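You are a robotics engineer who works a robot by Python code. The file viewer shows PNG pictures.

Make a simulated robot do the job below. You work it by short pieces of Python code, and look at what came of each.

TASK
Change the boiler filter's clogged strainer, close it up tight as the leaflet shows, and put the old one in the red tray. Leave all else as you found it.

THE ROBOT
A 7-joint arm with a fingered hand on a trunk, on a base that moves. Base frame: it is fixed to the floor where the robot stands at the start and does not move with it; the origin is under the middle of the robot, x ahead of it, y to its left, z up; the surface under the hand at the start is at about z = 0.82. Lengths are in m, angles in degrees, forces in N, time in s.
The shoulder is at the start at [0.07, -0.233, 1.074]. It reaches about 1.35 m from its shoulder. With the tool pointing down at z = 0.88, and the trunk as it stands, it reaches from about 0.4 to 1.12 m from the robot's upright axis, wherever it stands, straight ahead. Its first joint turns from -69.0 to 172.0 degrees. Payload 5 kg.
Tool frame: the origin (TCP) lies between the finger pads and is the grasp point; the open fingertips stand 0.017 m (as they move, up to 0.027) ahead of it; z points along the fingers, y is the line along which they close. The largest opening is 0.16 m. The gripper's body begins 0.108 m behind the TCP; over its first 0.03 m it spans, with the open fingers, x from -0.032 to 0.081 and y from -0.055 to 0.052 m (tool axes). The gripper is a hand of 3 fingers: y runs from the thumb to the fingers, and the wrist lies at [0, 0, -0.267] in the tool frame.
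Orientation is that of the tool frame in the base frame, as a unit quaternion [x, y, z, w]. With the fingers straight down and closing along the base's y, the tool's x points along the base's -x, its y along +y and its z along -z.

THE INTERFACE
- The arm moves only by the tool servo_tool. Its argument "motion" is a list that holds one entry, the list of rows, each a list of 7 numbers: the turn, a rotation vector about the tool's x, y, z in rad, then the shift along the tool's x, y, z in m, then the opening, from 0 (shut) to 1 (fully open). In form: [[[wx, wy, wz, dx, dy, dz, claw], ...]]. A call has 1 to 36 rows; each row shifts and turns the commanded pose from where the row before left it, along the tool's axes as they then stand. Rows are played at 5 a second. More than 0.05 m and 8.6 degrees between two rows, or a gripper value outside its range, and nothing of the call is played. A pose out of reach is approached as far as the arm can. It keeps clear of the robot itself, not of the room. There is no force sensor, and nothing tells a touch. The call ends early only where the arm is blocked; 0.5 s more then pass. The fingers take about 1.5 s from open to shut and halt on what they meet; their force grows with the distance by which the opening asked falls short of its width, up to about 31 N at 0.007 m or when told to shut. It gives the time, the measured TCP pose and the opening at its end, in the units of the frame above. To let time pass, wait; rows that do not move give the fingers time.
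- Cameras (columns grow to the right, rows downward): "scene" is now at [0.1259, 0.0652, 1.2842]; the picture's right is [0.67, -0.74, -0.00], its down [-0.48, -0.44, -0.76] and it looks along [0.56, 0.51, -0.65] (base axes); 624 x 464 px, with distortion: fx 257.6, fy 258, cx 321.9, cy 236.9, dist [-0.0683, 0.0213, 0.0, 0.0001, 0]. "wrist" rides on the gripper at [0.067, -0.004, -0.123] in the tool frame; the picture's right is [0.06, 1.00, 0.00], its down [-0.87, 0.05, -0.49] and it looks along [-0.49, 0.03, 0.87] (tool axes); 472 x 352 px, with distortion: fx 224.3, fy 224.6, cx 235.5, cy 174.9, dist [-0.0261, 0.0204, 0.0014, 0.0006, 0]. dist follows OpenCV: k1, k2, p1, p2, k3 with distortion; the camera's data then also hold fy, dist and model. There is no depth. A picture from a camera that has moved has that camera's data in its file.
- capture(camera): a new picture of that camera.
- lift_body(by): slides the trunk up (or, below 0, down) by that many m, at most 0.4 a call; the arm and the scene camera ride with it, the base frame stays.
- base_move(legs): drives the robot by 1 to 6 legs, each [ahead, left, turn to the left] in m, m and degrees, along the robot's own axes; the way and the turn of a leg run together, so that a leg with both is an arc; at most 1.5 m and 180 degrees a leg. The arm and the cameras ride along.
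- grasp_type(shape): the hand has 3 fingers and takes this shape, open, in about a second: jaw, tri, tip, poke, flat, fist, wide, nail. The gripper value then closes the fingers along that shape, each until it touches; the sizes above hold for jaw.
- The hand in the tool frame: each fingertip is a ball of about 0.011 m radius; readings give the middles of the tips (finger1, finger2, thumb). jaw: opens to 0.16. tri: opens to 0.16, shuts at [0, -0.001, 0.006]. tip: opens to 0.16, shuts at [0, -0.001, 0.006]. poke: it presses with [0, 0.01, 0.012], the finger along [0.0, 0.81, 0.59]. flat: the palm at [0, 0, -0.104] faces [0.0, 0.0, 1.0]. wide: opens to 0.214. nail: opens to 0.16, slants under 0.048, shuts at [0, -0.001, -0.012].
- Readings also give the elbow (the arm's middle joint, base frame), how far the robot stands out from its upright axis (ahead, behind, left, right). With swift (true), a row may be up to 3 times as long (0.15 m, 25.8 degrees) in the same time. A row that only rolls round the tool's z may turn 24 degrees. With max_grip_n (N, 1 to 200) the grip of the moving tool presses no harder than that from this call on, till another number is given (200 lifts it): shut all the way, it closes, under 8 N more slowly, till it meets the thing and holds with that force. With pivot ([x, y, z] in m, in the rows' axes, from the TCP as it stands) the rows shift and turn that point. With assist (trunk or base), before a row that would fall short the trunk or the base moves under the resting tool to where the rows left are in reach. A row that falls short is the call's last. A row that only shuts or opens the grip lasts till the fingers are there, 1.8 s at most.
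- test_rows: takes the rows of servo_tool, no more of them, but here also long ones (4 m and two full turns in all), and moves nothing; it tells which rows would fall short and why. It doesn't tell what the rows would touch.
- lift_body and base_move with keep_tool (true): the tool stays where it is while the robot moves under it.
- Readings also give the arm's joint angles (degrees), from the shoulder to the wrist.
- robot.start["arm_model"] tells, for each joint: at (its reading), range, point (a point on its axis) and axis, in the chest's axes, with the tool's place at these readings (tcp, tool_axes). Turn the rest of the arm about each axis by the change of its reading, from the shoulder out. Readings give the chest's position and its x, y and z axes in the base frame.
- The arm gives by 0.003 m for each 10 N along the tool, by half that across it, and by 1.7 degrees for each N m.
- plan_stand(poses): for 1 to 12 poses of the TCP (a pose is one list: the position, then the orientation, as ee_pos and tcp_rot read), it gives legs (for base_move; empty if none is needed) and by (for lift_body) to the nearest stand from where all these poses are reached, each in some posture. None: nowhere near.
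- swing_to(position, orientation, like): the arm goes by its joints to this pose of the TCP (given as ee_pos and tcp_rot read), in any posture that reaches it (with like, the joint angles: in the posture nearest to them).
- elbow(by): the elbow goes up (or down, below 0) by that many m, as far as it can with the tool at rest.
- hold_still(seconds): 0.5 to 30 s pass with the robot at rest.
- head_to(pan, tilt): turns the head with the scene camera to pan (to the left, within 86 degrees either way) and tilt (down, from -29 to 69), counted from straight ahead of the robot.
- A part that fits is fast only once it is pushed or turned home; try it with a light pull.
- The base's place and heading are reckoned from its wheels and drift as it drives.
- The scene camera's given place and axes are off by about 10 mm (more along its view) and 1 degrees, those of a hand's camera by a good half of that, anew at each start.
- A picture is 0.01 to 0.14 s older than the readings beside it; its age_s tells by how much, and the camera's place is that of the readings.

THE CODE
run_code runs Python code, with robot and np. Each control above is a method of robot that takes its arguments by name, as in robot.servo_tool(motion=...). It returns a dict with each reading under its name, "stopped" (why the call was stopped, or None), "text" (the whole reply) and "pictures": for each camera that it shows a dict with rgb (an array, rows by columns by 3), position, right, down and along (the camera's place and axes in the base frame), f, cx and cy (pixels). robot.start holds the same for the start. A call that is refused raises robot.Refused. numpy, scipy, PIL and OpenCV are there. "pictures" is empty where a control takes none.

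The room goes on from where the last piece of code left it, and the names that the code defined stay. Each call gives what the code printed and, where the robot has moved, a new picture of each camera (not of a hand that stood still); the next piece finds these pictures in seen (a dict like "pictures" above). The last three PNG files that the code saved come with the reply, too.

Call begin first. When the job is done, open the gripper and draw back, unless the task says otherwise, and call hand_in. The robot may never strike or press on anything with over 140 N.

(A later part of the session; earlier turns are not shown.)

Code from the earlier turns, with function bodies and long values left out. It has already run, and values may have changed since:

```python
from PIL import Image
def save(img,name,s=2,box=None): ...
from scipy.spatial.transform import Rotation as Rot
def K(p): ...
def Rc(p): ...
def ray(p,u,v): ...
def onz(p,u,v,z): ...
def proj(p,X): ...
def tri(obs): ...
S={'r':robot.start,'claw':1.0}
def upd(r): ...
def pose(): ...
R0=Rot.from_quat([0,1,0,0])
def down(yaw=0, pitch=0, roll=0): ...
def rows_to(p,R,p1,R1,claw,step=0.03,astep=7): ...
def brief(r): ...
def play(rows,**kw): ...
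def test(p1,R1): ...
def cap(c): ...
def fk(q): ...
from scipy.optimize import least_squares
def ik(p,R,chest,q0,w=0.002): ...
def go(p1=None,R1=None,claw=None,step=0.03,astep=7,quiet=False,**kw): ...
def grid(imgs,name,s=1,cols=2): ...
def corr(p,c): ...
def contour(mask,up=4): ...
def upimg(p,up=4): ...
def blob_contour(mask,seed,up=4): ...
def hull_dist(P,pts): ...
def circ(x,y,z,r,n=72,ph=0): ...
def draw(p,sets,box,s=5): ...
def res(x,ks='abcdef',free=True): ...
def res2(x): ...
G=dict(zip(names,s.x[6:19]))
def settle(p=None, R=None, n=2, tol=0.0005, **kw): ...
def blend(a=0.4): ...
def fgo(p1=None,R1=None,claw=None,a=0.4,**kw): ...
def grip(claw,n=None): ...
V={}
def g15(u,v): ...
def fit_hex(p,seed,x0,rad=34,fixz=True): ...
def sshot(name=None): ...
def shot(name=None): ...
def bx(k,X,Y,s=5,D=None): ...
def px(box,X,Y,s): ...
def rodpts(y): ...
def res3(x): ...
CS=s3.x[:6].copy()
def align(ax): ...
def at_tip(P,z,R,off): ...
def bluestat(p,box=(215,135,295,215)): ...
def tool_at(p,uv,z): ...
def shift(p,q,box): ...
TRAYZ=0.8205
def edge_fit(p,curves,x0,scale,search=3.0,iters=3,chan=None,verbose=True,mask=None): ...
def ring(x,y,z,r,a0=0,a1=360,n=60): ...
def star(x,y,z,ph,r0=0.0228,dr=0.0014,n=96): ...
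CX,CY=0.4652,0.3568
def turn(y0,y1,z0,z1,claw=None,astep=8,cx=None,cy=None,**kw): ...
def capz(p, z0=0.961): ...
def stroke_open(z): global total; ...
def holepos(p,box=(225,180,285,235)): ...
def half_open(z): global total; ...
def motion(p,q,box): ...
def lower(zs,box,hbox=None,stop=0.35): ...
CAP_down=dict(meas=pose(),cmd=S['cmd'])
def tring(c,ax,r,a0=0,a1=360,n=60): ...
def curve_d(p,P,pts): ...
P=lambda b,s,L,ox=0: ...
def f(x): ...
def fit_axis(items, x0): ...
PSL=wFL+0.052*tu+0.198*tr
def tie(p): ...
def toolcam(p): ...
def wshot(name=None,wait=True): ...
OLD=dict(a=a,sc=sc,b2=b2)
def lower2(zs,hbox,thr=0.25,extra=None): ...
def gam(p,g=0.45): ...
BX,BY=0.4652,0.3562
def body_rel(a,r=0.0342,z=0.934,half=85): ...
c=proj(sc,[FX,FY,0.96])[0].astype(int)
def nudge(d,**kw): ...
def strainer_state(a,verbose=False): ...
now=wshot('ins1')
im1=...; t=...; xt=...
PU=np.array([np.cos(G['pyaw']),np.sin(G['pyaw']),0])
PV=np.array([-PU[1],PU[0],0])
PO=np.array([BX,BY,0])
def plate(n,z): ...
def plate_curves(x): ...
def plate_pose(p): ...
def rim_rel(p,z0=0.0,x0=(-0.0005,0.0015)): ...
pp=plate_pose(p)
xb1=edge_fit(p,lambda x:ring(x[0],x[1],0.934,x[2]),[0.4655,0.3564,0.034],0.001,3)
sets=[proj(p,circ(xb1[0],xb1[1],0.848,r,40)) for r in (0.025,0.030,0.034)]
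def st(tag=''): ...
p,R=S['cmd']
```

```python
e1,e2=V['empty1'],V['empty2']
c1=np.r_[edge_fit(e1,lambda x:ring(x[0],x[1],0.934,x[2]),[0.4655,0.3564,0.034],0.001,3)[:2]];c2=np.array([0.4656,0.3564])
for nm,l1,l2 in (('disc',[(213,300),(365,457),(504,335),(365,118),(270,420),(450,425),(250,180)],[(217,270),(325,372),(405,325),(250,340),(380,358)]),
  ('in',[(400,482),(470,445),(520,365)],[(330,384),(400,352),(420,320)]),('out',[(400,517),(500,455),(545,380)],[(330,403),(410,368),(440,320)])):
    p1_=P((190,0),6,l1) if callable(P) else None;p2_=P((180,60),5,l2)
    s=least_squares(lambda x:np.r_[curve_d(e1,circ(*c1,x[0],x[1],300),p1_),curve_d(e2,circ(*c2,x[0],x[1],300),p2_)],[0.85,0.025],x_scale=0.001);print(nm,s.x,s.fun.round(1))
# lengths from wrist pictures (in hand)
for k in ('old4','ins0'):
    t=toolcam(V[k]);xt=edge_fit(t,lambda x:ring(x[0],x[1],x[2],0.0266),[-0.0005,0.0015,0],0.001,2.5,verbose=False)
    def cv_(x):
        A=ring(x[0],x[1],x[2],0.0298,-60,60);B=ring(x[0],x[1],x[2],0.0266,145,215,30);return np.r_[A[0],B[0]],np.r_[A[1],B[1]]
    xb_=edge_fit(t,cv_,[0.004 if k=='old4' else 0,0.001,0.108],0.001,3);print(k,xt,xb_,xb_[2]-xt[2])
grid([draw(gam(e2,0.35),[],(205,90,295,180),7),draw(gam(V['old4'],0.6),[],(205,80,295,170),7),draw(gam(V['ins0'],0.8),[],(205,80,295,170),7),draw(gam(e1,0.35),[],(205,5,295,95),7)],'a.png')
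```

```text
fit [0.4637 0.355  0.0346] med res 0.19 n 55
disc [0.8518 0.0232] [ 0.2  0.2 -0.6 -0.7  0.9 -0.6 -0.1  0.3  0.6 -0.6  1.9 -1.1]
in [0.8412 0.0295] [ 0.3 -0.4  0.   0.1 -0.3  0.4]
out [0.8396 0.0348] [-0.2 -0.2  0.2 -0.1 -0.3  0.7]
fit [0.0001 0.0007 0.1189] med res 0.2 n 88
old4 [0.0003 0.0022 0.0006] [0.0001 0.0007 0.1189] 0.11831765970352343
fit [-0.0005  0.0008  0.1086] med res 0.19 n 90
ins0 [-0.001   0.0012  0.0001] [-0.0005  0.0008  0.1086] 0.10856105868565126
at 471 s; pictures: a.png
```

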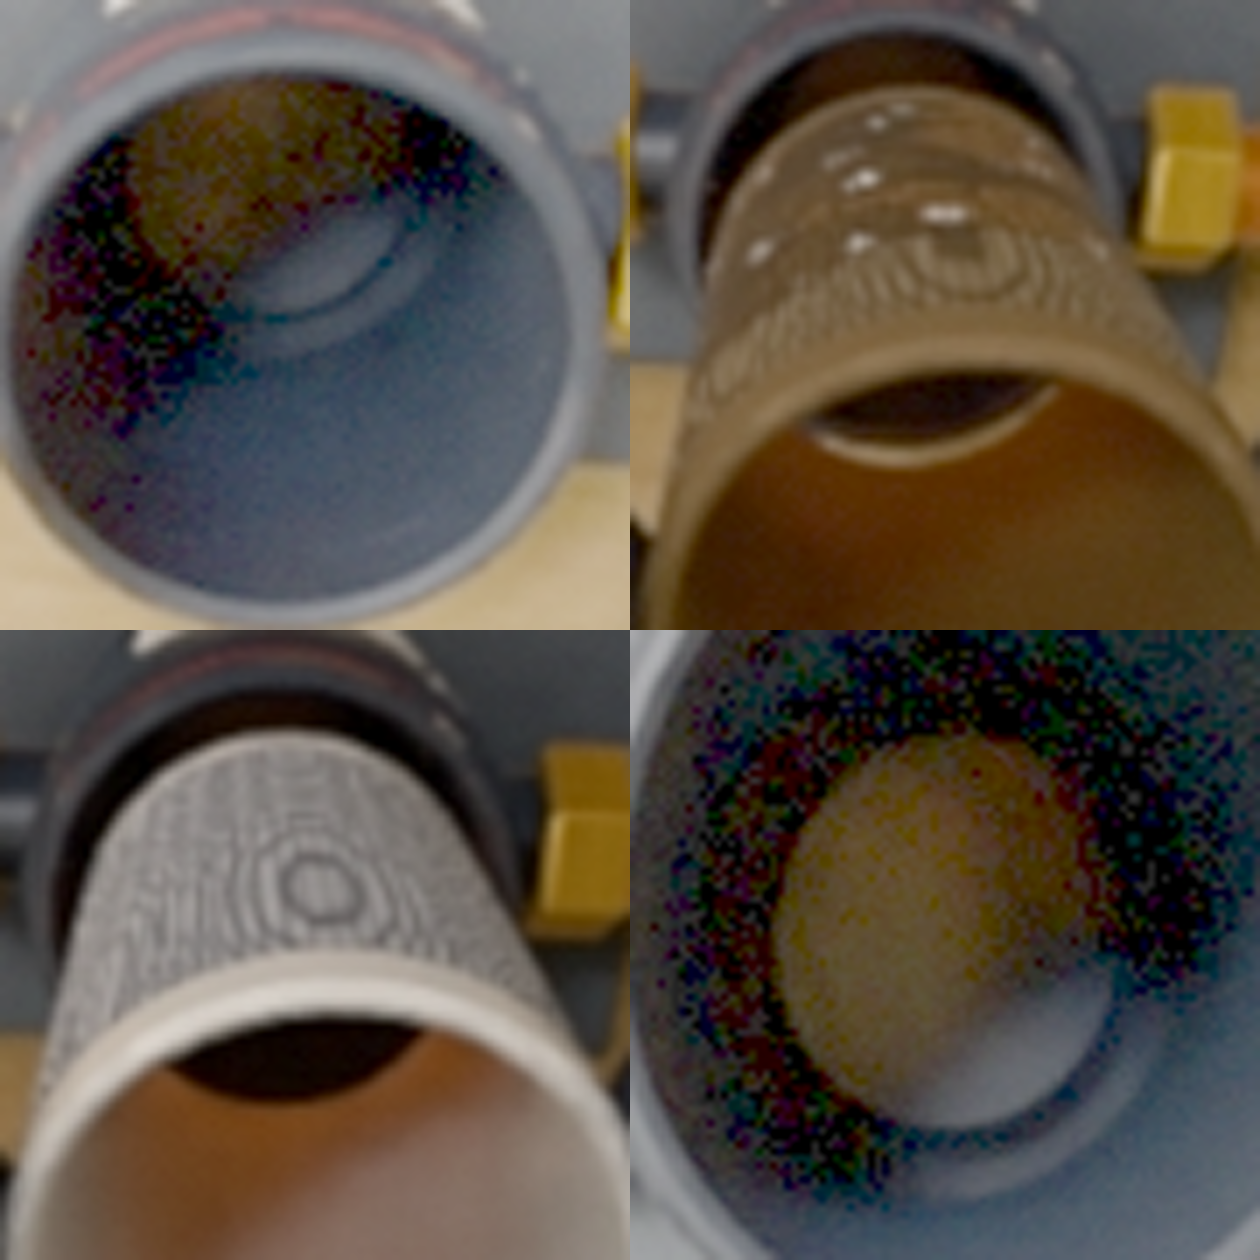

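```python
nudge([0,0,0.002])
for cl in (0.30,0.33,0.36,0.40,0.48): play([[0,0,0,0,0,0,cl]]*2)
a=st('released');V['ins2']=a
sc=corr(sshot(),CS)
grid([draw(OLD['sc'],[],(c[0]-50,c[1]-40,c[0]+50,c[1]+60),7),draw(sc,[],(c[0]-50,c[1]-40,c[0]+50,c[1]+60),7),draw(gam(V['old1'],0.7),[],(180,80,320,220),5),draw(gam(a,0.7),[],(180,80,320,220),5)],'a.png')
```

```text
released cmd [0.4657 0.3533 0.9572] tcp [0.4662 0.355  0.9587] tool [ 0.0009  0.0008 -0.0023] rim/plate [0.4658 0.3556 0.9552]
at 476 s; pictures: scene, wrist, a.png
```

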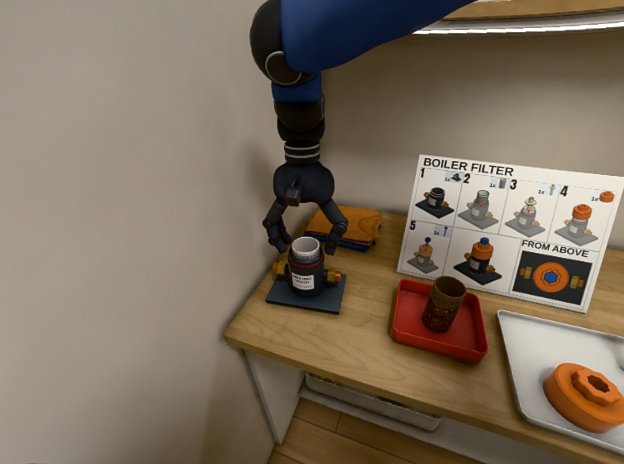

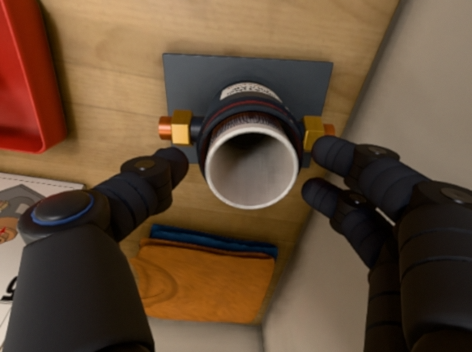

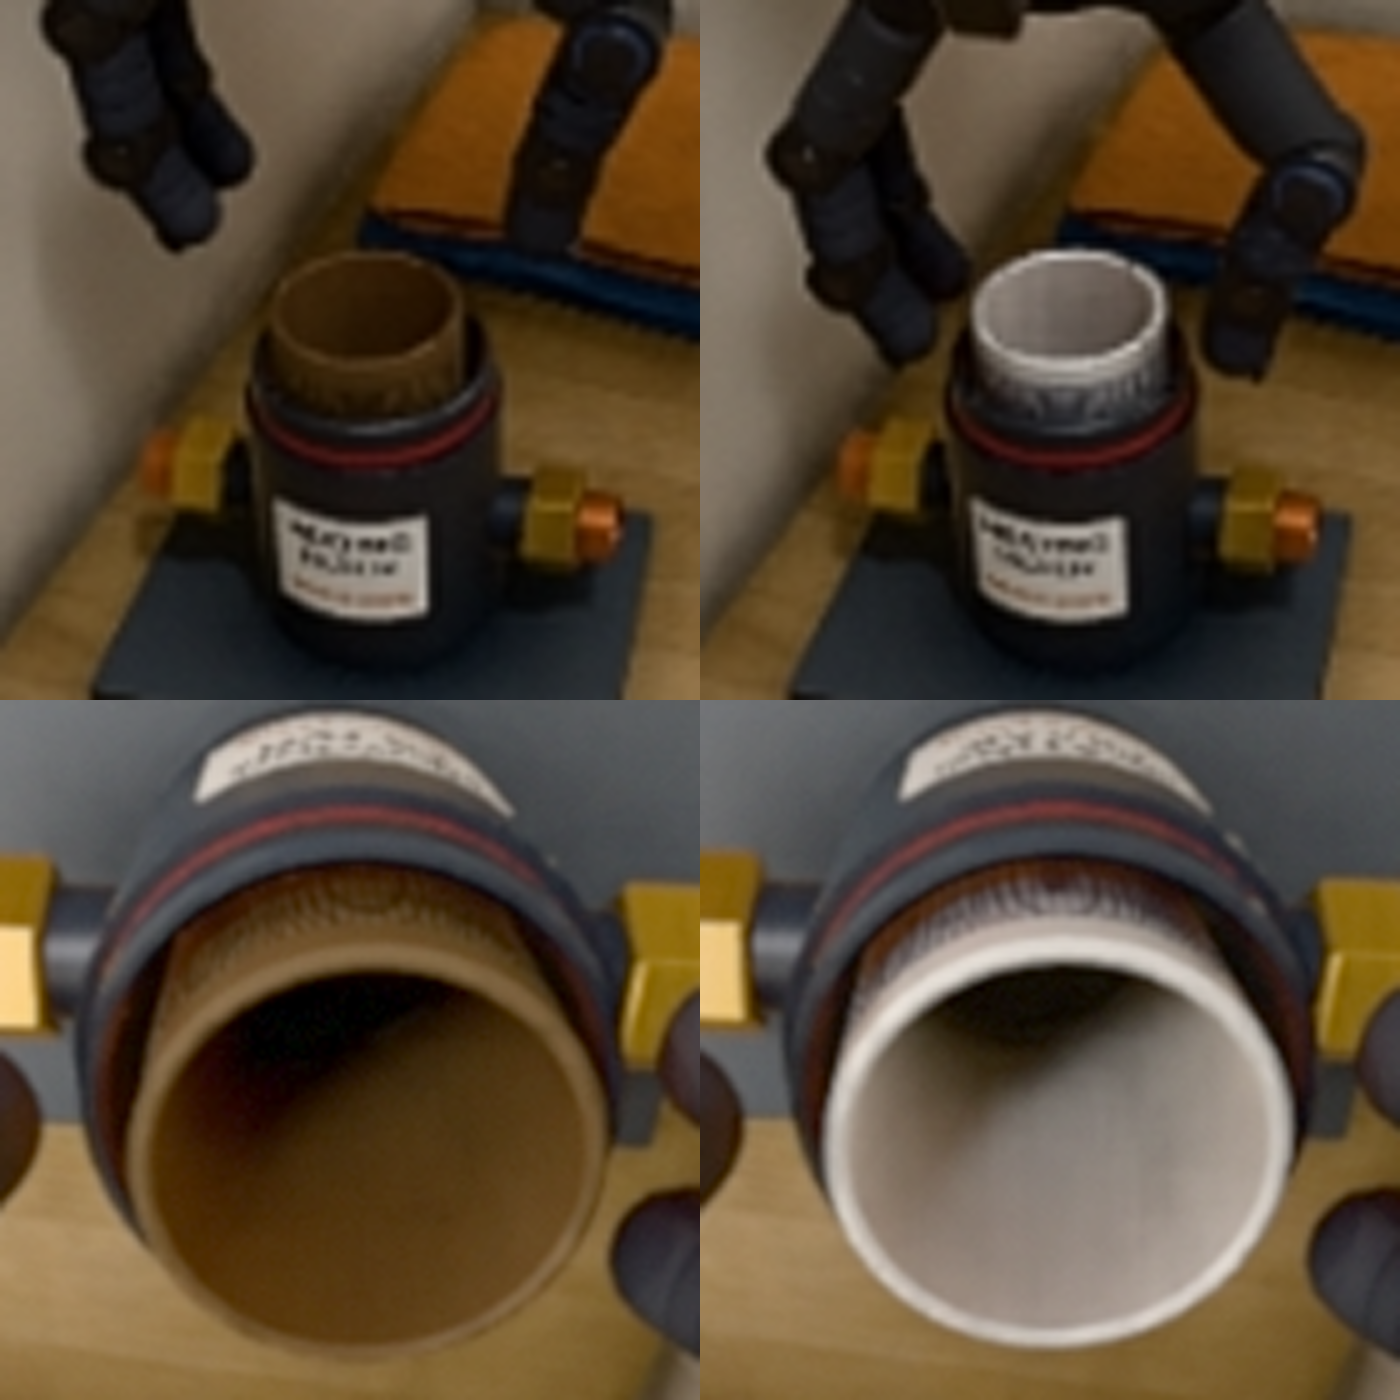

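```python
print(rim_rel(a,0.003,(-0.0005,0.001)))
fgo([BX,BY,1.0],down(25),step=0.015);a=wshot('ins3');print(rim_rel(a,0.045,(0,0)))
fgo([BX,BY-0.02,1.06],down(22),0.28)
robot.head_to(pan=-12,tilt=40)
fgo([0.50,0.0,1.07],down(19))
q=V['slvstand2'];SLZ=TRAYZ+0.1265
xn=edge_fit(q,lambda x:ring(x[0],x[1],SLZ,x[2]),[PSL[0],PSL[1],0.0088],0.001,3)
fgo([xn[0]-0.01,xn[1],1.04],down(19))
fgo([xn[0],xn[1],0.975],down(19),step=0.02)
a=wshot('slvpick0');sc=corr(sshot(),CS)
xn=edge_fit(a,lambda x:ring(x[0],x[1],SLZ,x[2]),[xn[0],xn[1],0.0088],0.001,2.5)
c2=proj(sc,[xn[0],xn[1],0.9])[0].astype(int)
sets=lambda p:[proj(p,circ(xn[0],xn[1],SLZ,xn[2],20)),proj(p,circ(xn[0],xn[1],SLZ-0.026,0.0293,30)),proj(p,circ(xn[0],xn[1],TRAYZ,0.012,20))]
grid([draw(sc,sets(sc),(c2[0]-50,c2[1]-50,c2[0]+50,c2[1]+50),7),draw(a,sets(a),(195,90,295,190),7)],'a.png')
```

```text
(array([-0.0006,  0.0013,  0.0031]), array([0.4669, 0.3568, 0.9498]), array([-0.0007, -0.0003,  0.0058]))
t 476.8 pos [0.4643 0.3588 1.0017] ypr [25.3 -0.1  0.3] gap 0.0759 J [137.4, -12.0, -98.3, 99.3, -60.4, 41.8, 94.2] elb [0.4403, -0.0813, 1.4694] stop None
   err mm [-0.9  2.6  1.7] deg [0.34 0.07 0.29]
(array([ 0.0016, -0.0026,  0.0401]), array([0.4658, 0.356 , 0.957 ]), array([-0.0019, -0.0007,  0.0047]))
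t 478.4 pos [0.4671 0.3346 1.0591] ypr [21.8  0.1  0. ] gap 0.0428 J [140.9, -9.1, -97.0, 98.6, -63.0, 46.6, 94.5] elb [0.4233, -0.1052, 1.4964] stop None
   err mm [ 1.9 -1.6 -0.9] deg [-0.02  0.11 -0.21]
t 482.8 pos [ 0.4975 -0.0008  1.0703] ypr [19.3 -0.3  0.3] gap 0.0433 J [143.9, 24.1, -103.4, 125.1, -67.2, 44.8, 85.2] elb [0.3879, -0.4291, 1.4978] stop None
   err mm [-2.5 -0.8  0.3] deg [ 0.38 -0.17  0.34]
fit [ 0.5664 -0.2597  0.0086] med res 0.18 n 60
t 485.1 pos [ 0.5574 -0.2603  1.0393] ypr [18.9  0.1  0.2] gap 0.0433 J [151.6, 44.7, -124.9, 126.6, -76.2, 40.0, 54.7] elb [0.289, -0.6037, 1.4343] stop None
   err mm [ 1.  -0.6 -0.7] deg [ 0.21  0.15 -0.11]
t 486.3 pos [ 0.5649 -0.2598  0.975 ] ypr [18.9  0.1  0. ] gap 0.0433 J [146.2, 45.4, -125.9, 129.1, -73.1, 33.2, 57.6] elb [0.3191, -0.612, 1.4089] stop None
   err mm [-1.5 -0.1  0. ] deg [-0.02  0.11 -0.13]
fit [ 0.5663 -0.2603  0.0087] med res 0.18 n 60
at 487 s; pictures: scene, wrist, a.png
```

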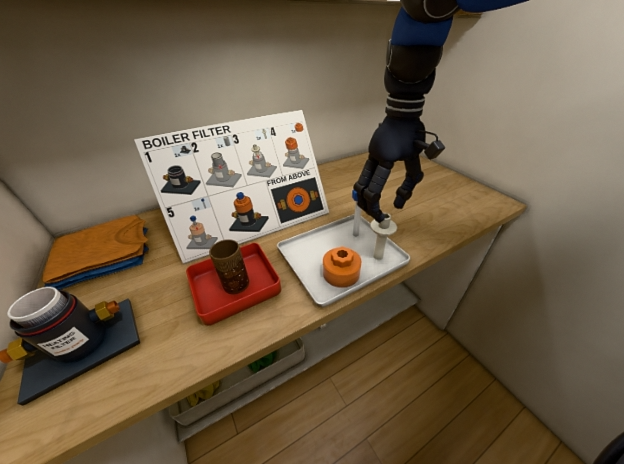

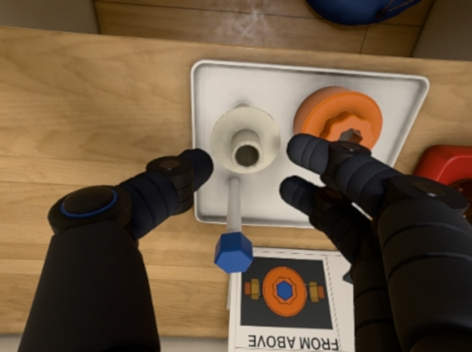

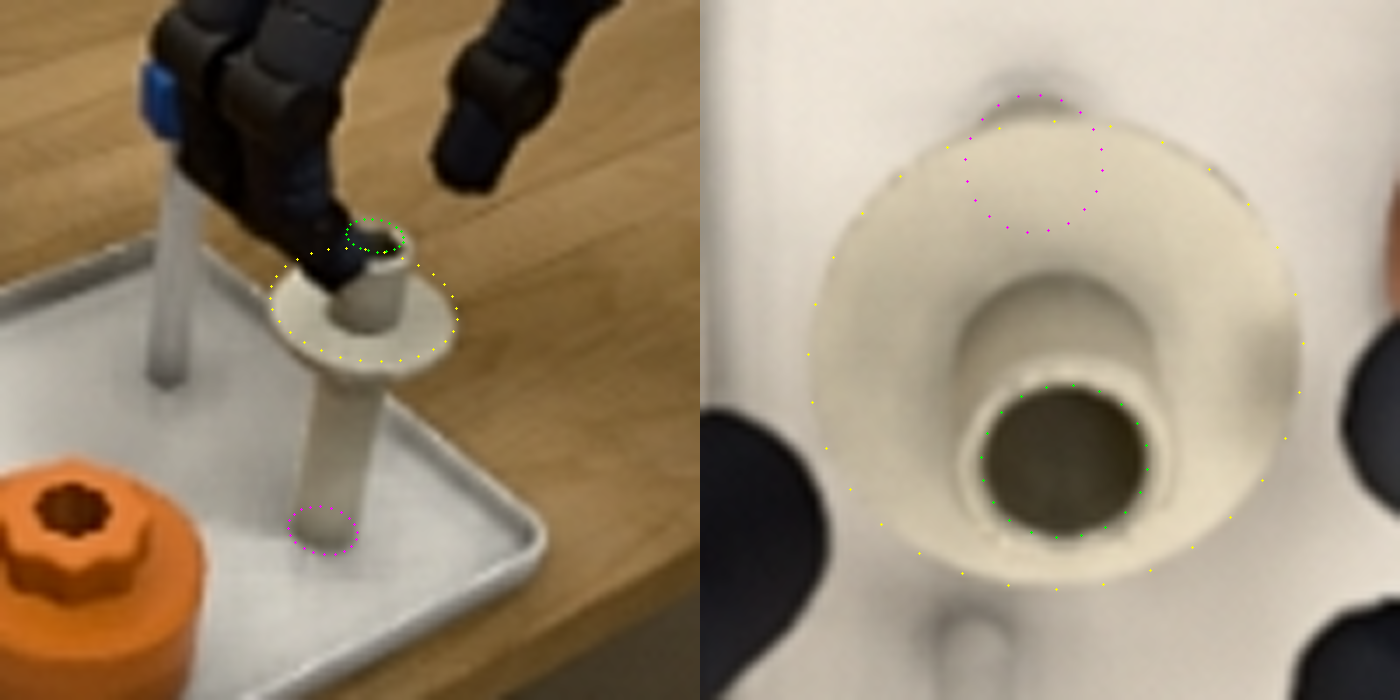

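```python
xn=edge_fit(a,lambda x:ring(x[0],x[1],0.9455,x[2]),[xn[0],xn[1],0.0088],0.001,2)
S['cmd']=(a['tcp'][0].copy(),S['cmd'][1])
Rg=down(19);pg=np.array([xn[0],xn[1],0.945])-Rg.apply([0,0.002,0])
go(pg,Rg,0.22,step=0.008)
a0=wshot('slvpick1')
play([[0,0,0,0,0,0,0.17]]*2+[[0,0,0,0,0,0,0.14]]*2)
grip(0.0,12)
a1=wshot('slvpick2')
go(pg+[0,0,0.02],step=0.004)
a2=wshot('slvpick3');print(S['r']['fingertips'])
grid([draw(q,[],(195,95,305,215),4) for q in (a0,a1,a2)],'a.png',1,3)
```

```text
fit [ 0.5669 -0.26    0.0088] med res 0.19 n 60
t 487.9 pos [ 0.5672 -0.2615  0.9446] ypr [18.9  0.   0. ] gap 0.0353 J [144.1, 45.8, -126.9, 130.1, -71.5, 30.1, 58.4] elb [0.3324, -0.6169, 1.3944] stop None
   err mm [-0.3  0.4 -0.4] deg [ 0.    0.   -0.13]
t 491.2 pos [ 0.567  -0.2614  0.9448] ypr [18.9  0.   0. ] gap 0.011 J [144.1, 45.8, -126.9, 130.1, -71.5, 30.1, 58.4] elb [0.3324, -0.6169, 1.3944] stop None
   tips [[0.0154, 0.0175, 0.007], [-0.0164, 0.0169, 0.0069], [0.0001, -0.0173, 0.0045]]
t 493.4 pos [ 0.5676 -0.261   0.9656] ypr [18.9  0.   0. ] gap 0.0115 J [145.9, 45.5, -126.8, 129.2, -72.3, 32.3, 57.5] elb [0.3208, -0.6138, 1.4048] stop None
   err mm [0.1 0.9 0.6] deg [ 0.    0.   -0.13]
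[[0.0155, 0.0171, 0.0061], [-0.0152, 0.0168, 0.006], [0.0001, -0.0173, 0.0045]]
at 494 s; pictures: scene, wrist, a.png
```

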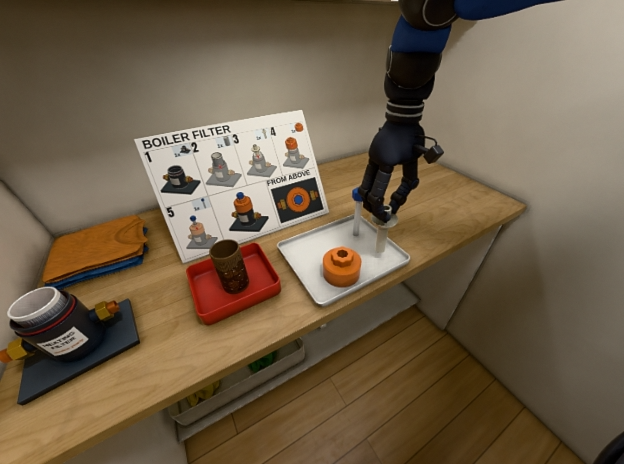

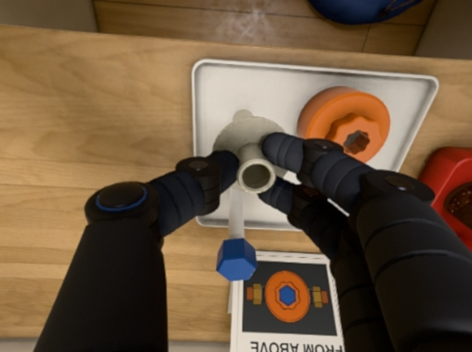

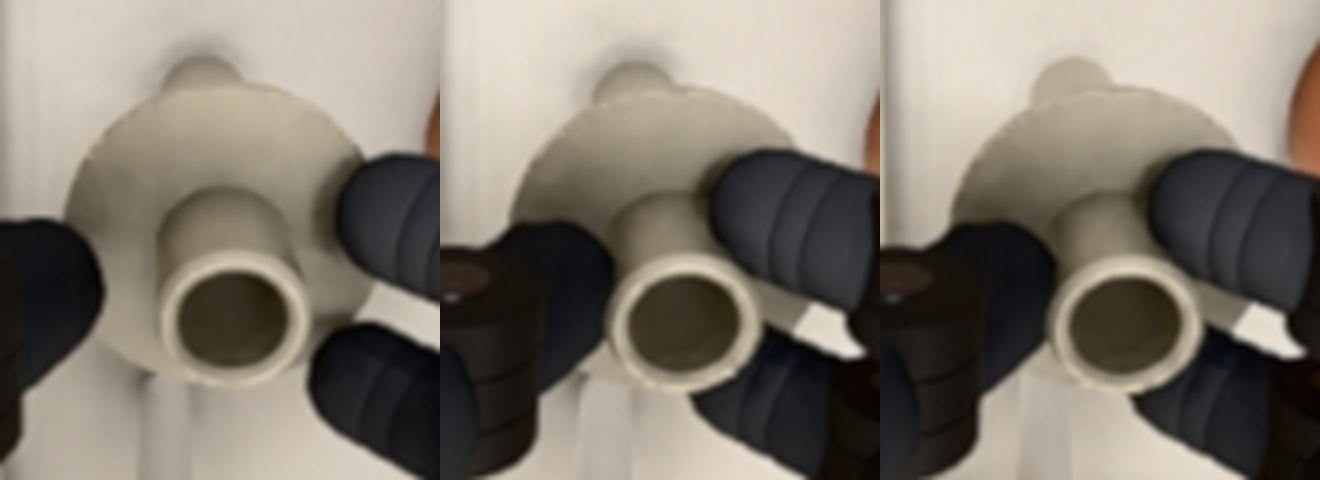

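```python
def sleeve_state(p,top0,bot0):
    t=toolcam(p)
    xt=edge_fit(t,lambda x:ring(x[0],x[1],top0[2],0.0088),top0[:2],0.001,2.5,verbose=False)
    xb=edge_fit(t,lambda x:ring(x[0],x[1],top0[2]+0.125,0.012,-60,60,30),bot0[:2],0.001,2.5,verbose=False)
    return np.r_[xt,top0[2]],np.r_[xb,top0[2]+0.125]
t0,b0=sleeve_state(a0,np.array([0,0.002,-0.0007]),np.array([0,0.002,0]));print(t0,b0)
t2,b2_=sleeve_state(a2,np.array([0,0.004,-0.0007]),np.array([0,0.0,0]));print(t2,b2_)
bias=b0-t0;bias[2]=0
SLTOP=t2;SLBOT=b2_-bias;print(np.degrees((SLBOT-SLTOP)[:2]/0.125))
fgo(S['cmd'][0]+[-0.01,0,0.13],step=0.02)
robot.head_to(pan=38,tilt=35)
fgo([0.49,0.12,1.11],down(22))
Rs=down(25)*align(SLBOT-SLTOP)
fgo(at_tip([BX,BY],0.99,Rs,SLBOT),Rs)
fgo(at_tip([BX,BY],0.965,Rs,SLBOT),Rs,step=0.01)
a=wshot('slvin0');sc=corr(sshot(),CS)
def strainer_top(a,half=110,x0=None):
    yaw=(a['tcp'][1]*R0.inv()).as_euler('ZYX',degrees=True)[0]
    return edge_fit(a,lambda x:ring(x[0],x[1],0.955,0.0266,yaw+180-half,yaw+180+half),x0 if x0 is not None else [BX,BY],0.001,2)
xs_=strainer_top(a);tp,tR=a['tcp'];print(tp+tR.apply(SLBOT),tp+tR.apply(SLTOP))
sets=lambda p:[proj(p,circ(*xs_,0.955,0.0266,30)),proj(p,circ(*(tp+tR.apply(SLBOT)),0.012,20)),proj(p,circ(*(tp+tR.apply(SLTOP)),0.0088,20))]
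grid([draw(sc,sets(sc),(c[0]-60,c[1]-85,c[0]+60,c[1]+35),6),draw(a,sets(a),(190,75,310,195),6)],'a.png')
```

```text
[-0.0005  0.002  -0.0007] [0.0002 0.0018 0.1243]
[-0.0013  0.004  -0.0007] [-0.0007 -0.0006  0.1243]
[-0.0426 -2.0507]
t 495.8 pos [ 0.5562 -0.2619  1.0942] ypr [18.9 -0.   0.1] gap 0.0114 J [155.5, 43.2, -124.4, 122.9, -80.0, 44.9, 50.4] elb [0.2654, -0.5941, 1.4554] stop None
   err mm [-1.3 -0.  -0.8] deg [ 0.11  0.02 -0.11]
t 500.4 pos [0.4903 0.1197 1.1118] ypr [21.7  0.2  0. ] gap 0.0115 J [146.1, 12.1, -101.1, 115.0, -64.2, 49.7, 87.4] elb [0.3854, -0.3156, 1.5351] stop None
   err mm [ 0.3 -0.3  1.8] deg [-0.04  0.23 -0.32]
t 502.6 pos [0.4684 0.352  1.1138] ypr [24.6 -0.1  2.2] gap 0.0119 J [145.1, -9.2, -97.6, 94.2, -61.1, 52.2, 90.1] elb [0.3878, -0.107, 1.5222] stop None
   err mm [ 2.7 -0.  -0.4] deg [ 0.21 -0.09 -0.41]
t 503.7 pos [0.4652 0.3529 1.0887] ypr [25.3  0.   2. ] gap 0.0119 J [143.2, -9.4, -97.4, 95.8, -60.6, 49.8, 91.1] elb [0.4031, -0.1063, 1.5138] stop None
   err mm [-0.5  0.9 -0.5] deg [-0.04 -0.04  0.29]
fit [0.4649 0.3556] med res 0.18 n 43
[0.4652 0.3573 0.9648] [0.4651 0.3573 1.0899]
at 504 s; pictures: scene, wrist, a.png
```

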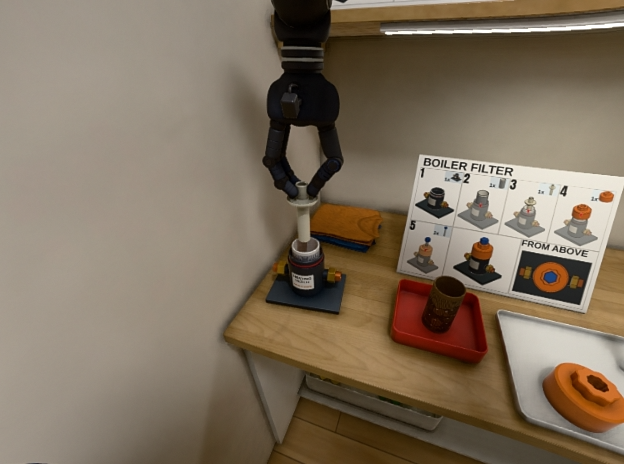

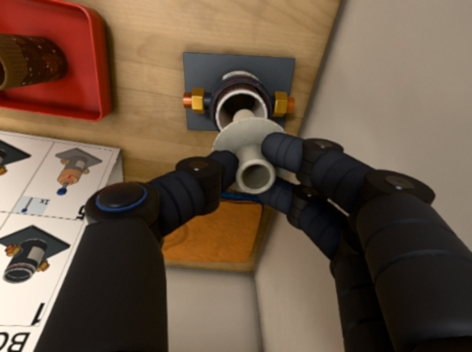

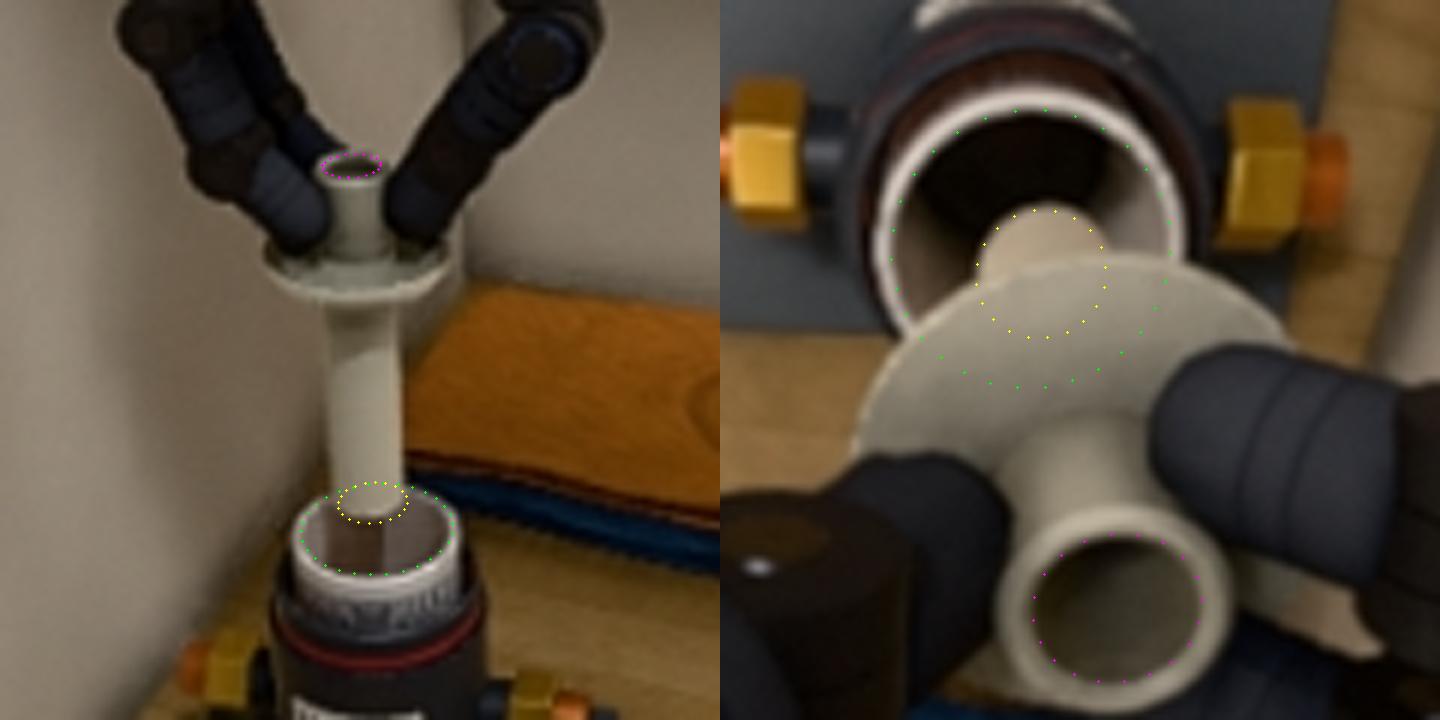

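```python
def sl_err(a,half):
    t,b=sleeve_state(a,SLTOP,SLBOT+bias) ;tp,tR=a['tcp']
    fl=tp+tR.apply(t+(SLBOT-SLTOP)*0.033/0.125);xs_=strainer_top(a,half);print('flange',fl,'top tool',t,'err mm',(xs_-fl[:2])*1000);return xs_-fl[:2],xs_
e,_=sl_err(a,110)
nudge([*e,-0.055]);a=wshot();e,xs_=sl_err(a,85)
nudge([*e,-0.022]);a=wshot('slvin1');e,xs_=sl_err(a,60)
sc=corr(sshot(),CS);tp,tR=a['tcp']
sets=lambda p:[proj(p,circ(*xs_,0.955,0.0266,30)),proj(p,circ(*(tp+tR.apply(SLTOP)),0.0088,20))]
grid([draw(sc,sets(sc),(c[0]-45,c[1]-55,c[0]+45,c[1]+35),8),draw(a,sets(a),(190,85,310,205),6)],'a.png');print(tp,S['cmd'][0])
```

```text
fit [0.4649 0.3556] med res 0.18 n 43
flange [0.4654 0.3571 1.0569] top tool [-0.0015  0.0038 -0.0007] err mm [-0.4154 -1.584 ]
fit [0.4652 0.3551] med res 0.18 n 57
flange [0.4648 0.3558 1.0031] top tool [-0.0015  0.0038 -0.0007] err mm [ 0.4092 -0.7686]
fit [0.4649 0.3552] med res 0.18 n 54
flange [0.4655 0.3549 0.9809] top tool [-0.0015  0.0038 -0.0007] err mm [-0.6061  0.3857]
[0.4657 0.3508 1.0131] [0.4655 0.35   1.012 ]
at 508 s; pictures: scene, wrist, a.png
```

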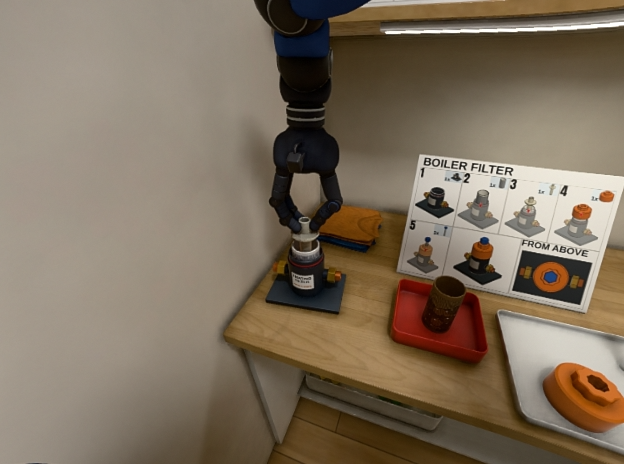

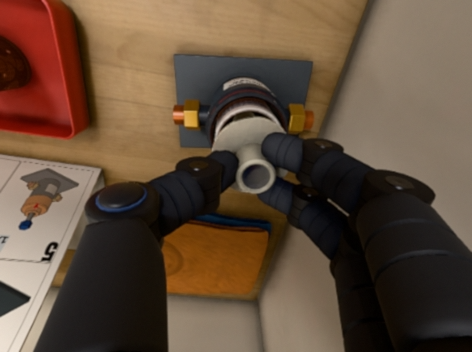

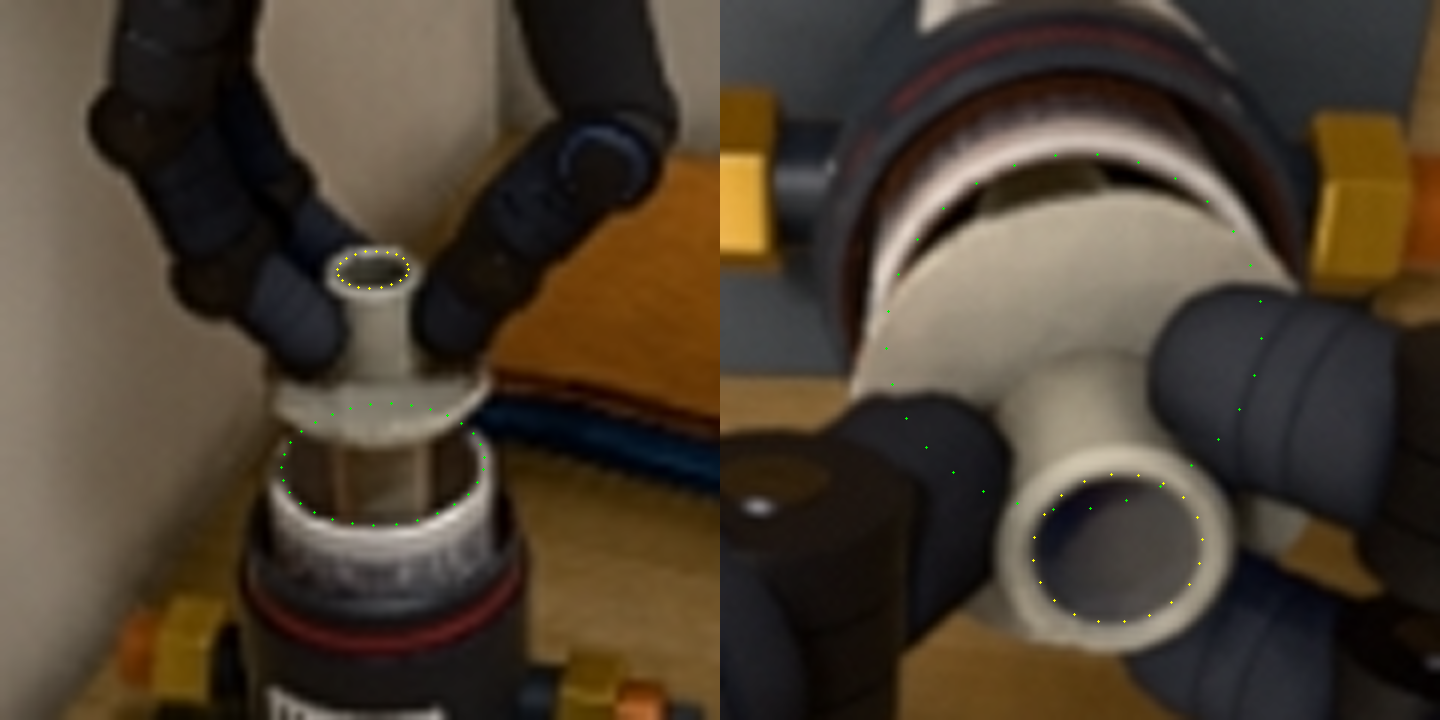

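```python
nudge([*(0.5*e),-0.018])
ref=wshot()
for i in range(10):
    nudge([0,0,-0.0015]);a=wshot();h=motion(ref,a,(234,156,278,198));pp=plate_pose(a)
    print('cmd',S['cmd'][0][2].round(4),'tcp',a['tcp'][0],'rel plate z',(a['tcp'][0][2]-pp[2]+0.0051).round(4),'held',h.round(2))
    if np.hypot(*h)>0.3: break
sc=corr(sshot(),CS)
grid([draw(sc,[proj(sc,circ(0.4665,0.3555,0.984,0.0088,20))],(c[0]-45,c[1]-55,c[0]+45,c[1]+35),8),draw(a,[],(190,85,310,205),6)],'a.png')
```

```text
cmd 0.9925 tcp [0.4654 0.3511 0.9941] rel plate z 0.9945 held [ 0.02 -0.01]
cmd 0.991 tcp [0.4647 0.3511 0.9927] rel plate z 0.9929 held [0.01 0.  ]
cmd 0.9895 tcp [0.4649 0.3509 0.9896] rel plate z 0.9907 held [0.01 0.  ]
cmd 0.988 tcp [0.4653 0.3519 0.9896] rel plate z 0.9896 held [0.   0.02]
cmd 0.9865 tcp [0.4656 0.3508 0.9874] rel plate z 0.9879 held [0.   0.02]
cmd 0.985 tcp [0.4647 0.3511 0.9856] rel plate z 0.9861 held [-0.    0.03]
cmd 0.9835 tcp [0.4655 0.3506 0.9841] rel plate z 0.9846 held [0.11 0.05]
cmd 0.982 tcp [0.4648 0.3503 0.9836] rel plate z 0.9843 held [0.32 0.34]
at 518 s; pictures: scene, wrist, a.png
```

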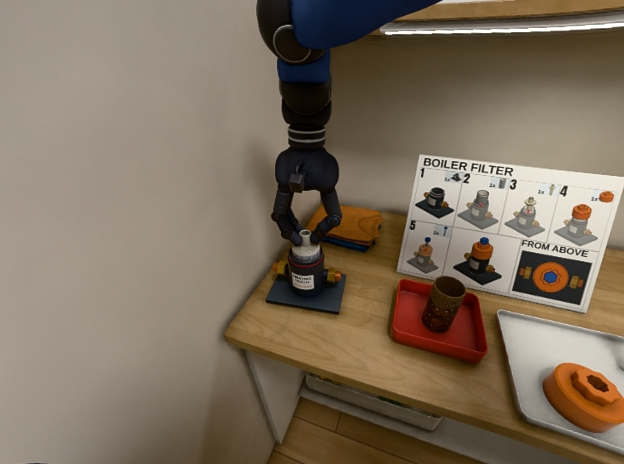

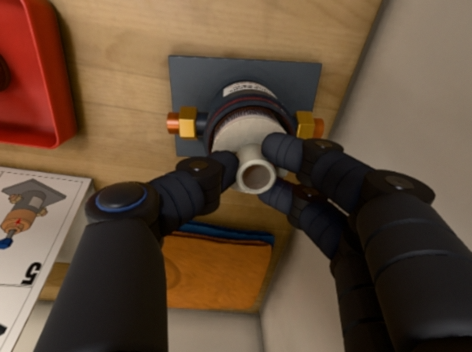

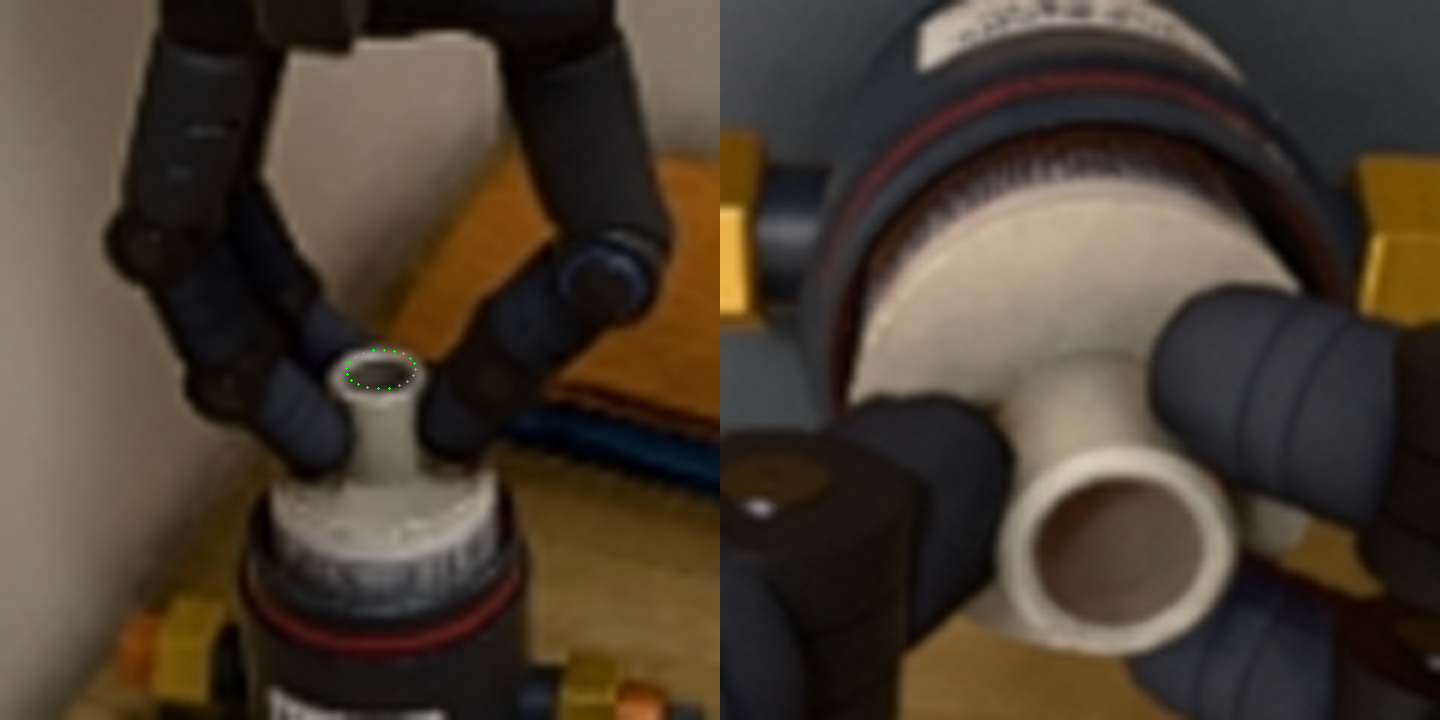

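```python
nudge([0,0,0.0012])
for cl in (0.06,0.085,0.11,0.135,0.17,0.22): play([[0,0,0,0,0,0,cl]]*2)
nudge([0,0,0.012])
fgo([CX,CY,1.02],down(25),0.35,step=0.01)
a=wshot('slvin2');sc=corr(sshot(),CS)
def slv_rel(p):
    pp=plate_pose(p)
    n=edge_fit(p,lambda x:ring(x[0],x[1],0.9845,x[2]),[0.4658,0.3555,0.0088],0.001,2.5,verbose=False)
    f=edge_fit(p,lambda x:ring(x[0],x[1],x[2],0.0293,25-110,25+110),[0.4655,0.3555,0.958],0.001,2.5,verbose=False)
    return n-[pp[0],pp[1],0],f-pp
print(slv_rel(V['slv0']));print(slv_rel(a))
grid([draw(V['slv0'],[],(180,60,320,200),5),draw(a,[],(180,60,320,200),5),draw(sc,[],(c[0]-50,c[1]-45,c[0]+50,c[1]+55),7)],'a.png')
```

```text
t 525.0 pos [0.4645 0.3583 1.0211] ypr [25.3  0.1 -0.1] gap 0.0541 J [139.9, -12.2, -99.1, 98.3, -59.3, 44.5, 93.8] elb [0.4221, -0.0798, 1.4851] stop None
   err mm [-0.7  1.5  1.1] deg [-0.14  0.09  0.29]
(array([0.4686, 0.3567, 0.0089]), array([0.4674, 0.356 , 0.9555]))
(array([0.4668, 0.356 , 0.0089]), array([0.4657, 0.3555, 0.9555]))
at 525 s; pictures: scene, wrist, a.png
```

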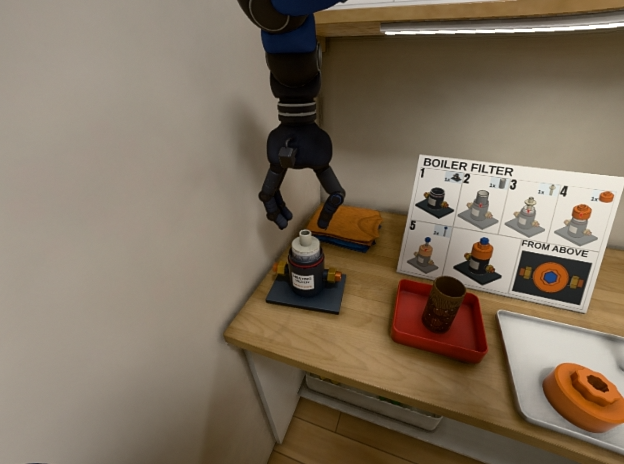

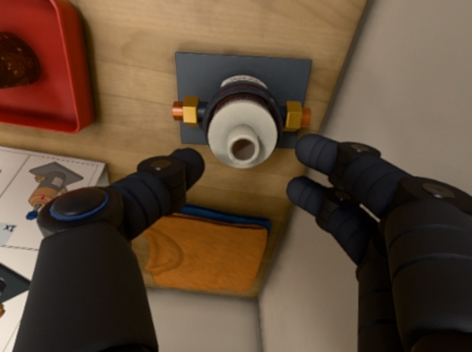

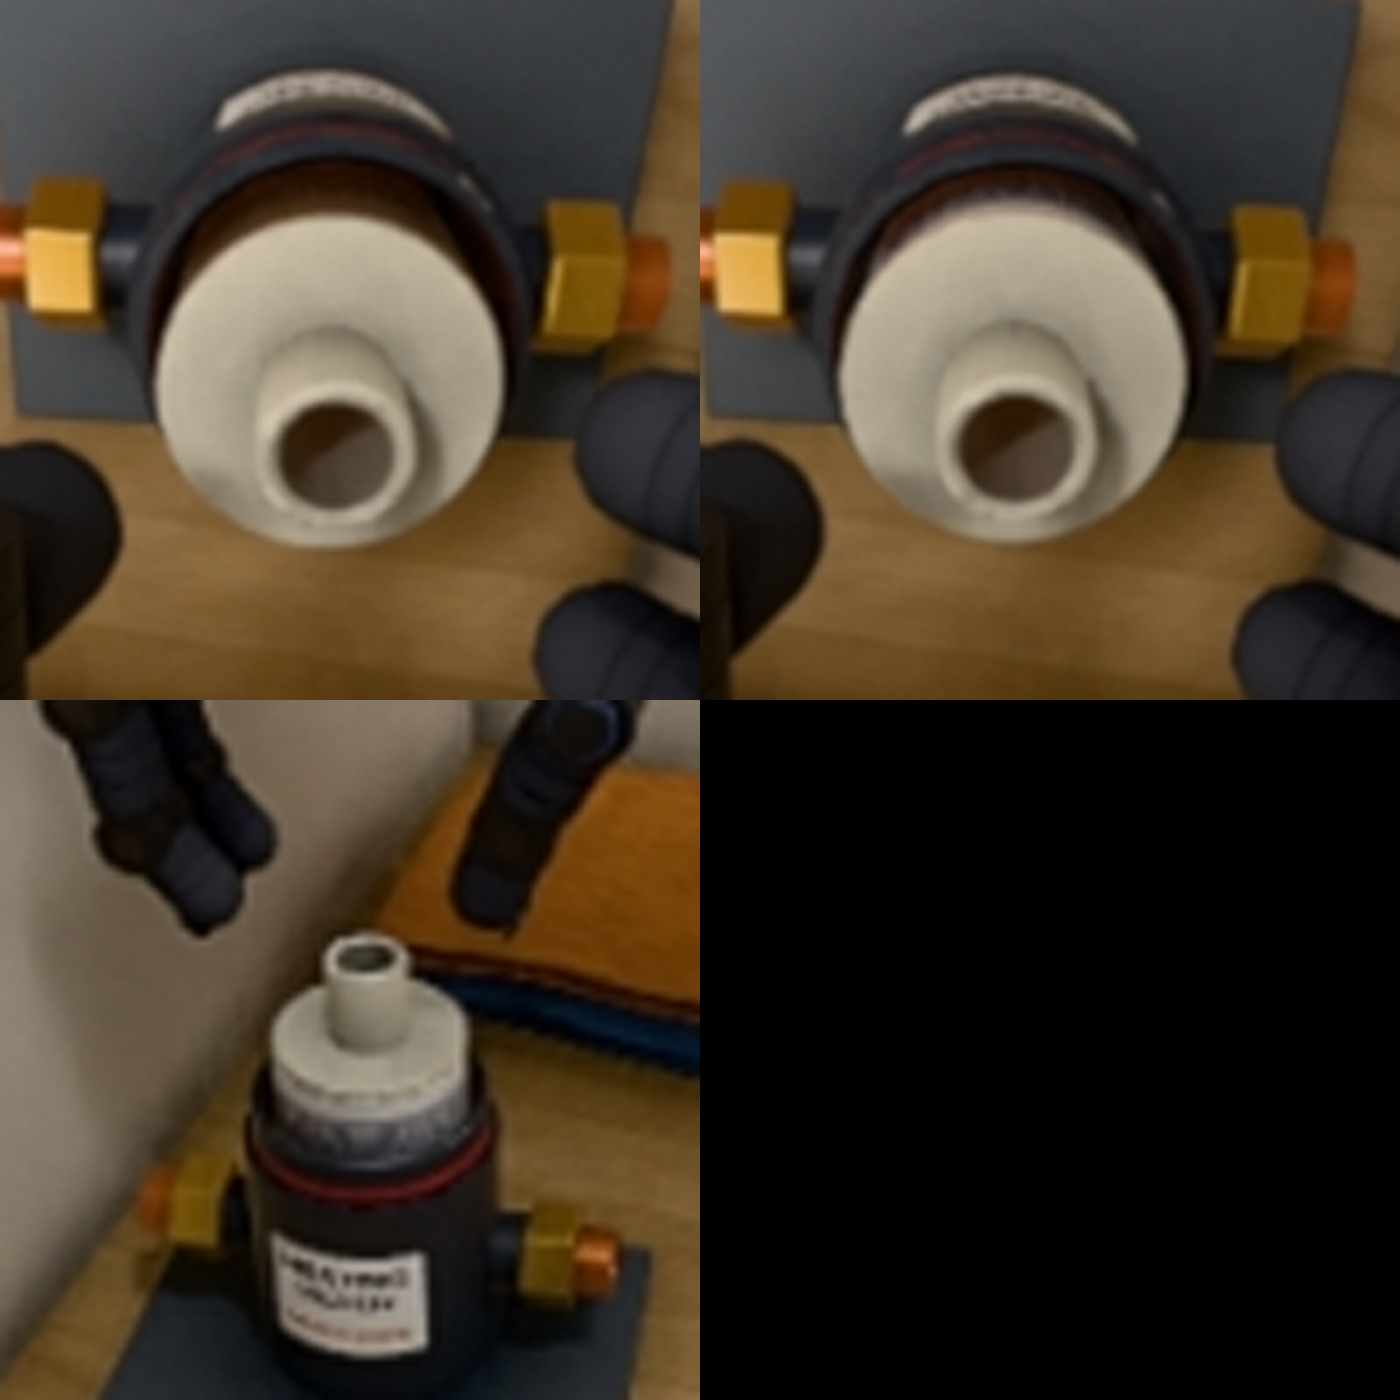

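```python
fgo([BX,BY-0.02,1.06],down(22),0.64)
robot.head_to(pan=-5,tilt=40)
fgo([0.50,0.02,1.05],down(19))
PC=CAP_down['meas'][0]
fgo([PC[0]-0.005,PC[1],1.0],down(19))
fgo([PC[0],PC[1],0.90],down(19),step=0.02)
a=wshot('cappick0')
CZ1=TRAYZ+0.0404
xc=edge_fit(a,lambda x:ring(x[0],x[1],x[2],0.044,19-115,19+115),[PC[0],PC[1],CZ1],0.001,3)
xc2=edge_fit(V['capdown'],lambda x:ring(x[0],x[1],x[2],0.044,19-115,19+115),[PC[0],PC[1],CZ1],0.001,3)
print(a['tcp'][0],V['capdown']['tcp'][0])
grid([draw(a,[proj(a,circ(*xc,0.044,40))],(160,70,350,260),3.5),draw(V['capdown'],[proj(V['capdown'],circ(*xc2,0.044,40))],(160,70,350,260),3.5)],'a.png')
```

```text
t 526.2 pos [0.4655 0.3364 1.0606] ypr [21.9 -0.2  0.2] gap 0.0993 J [141.6, -9.1, -97.5, 98.8, -61.7, 46.9, 95.0] elb [0.4135, -0.105, 1.501] stop None
   err mm [0.3 0.2 0.6] deg [ 0.25 -0.07 -0.1 ]
t 530.4 pos [0.4984 0.0193 1.0507] ypr [19.2  0.1 -0.1] gap 0.1001 J [143.4, 21.5, -104.8, 125.0, -64.2, 43.4, 87.8] elb [0.3992, -0.4056, 1.5001] stop None
   err mm [-1.6 -0.7  0.7] deg [-0.13  0.09  0.23]
t 532.3 pos [ 0.5332 -0.156   0.9994] ypr [19.2  0.1 -0.1] gap 0.1001 J [144.1, 37.7, -115.8, 131.2, -69.9, 37.4, 71.2] elb [0.3527, -0.5496, 1.4386] stop None
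   err mm [-0.2  0.5 -0.6] deg [-0.13  0.09  0.23]
t 533.8 pos [ 0.5381 -0.1578  0.9025] ypr [18.6  0.   0. ] gap 0.1001 J [136.1, 37.3, -119.5, 134.8, -65.6, 25.6, 74.9] elb [0.4073, -0.5485, 1.4001] stop None
   err mm [-0.3 -1.3  2.5] deg [ 0.    0.   -0.36]
fit [ 0.5383 -0.158   0.8597] med res 0.19 n 60
fit [ 0.5384 -0.157   0.8612] med res 0.21 n 56
[ 0.5385 -0.158   0.9014] [ 0.5382 -0.1568  0.8503]
at 534 s; pictures: scene, wrist, a.png
```

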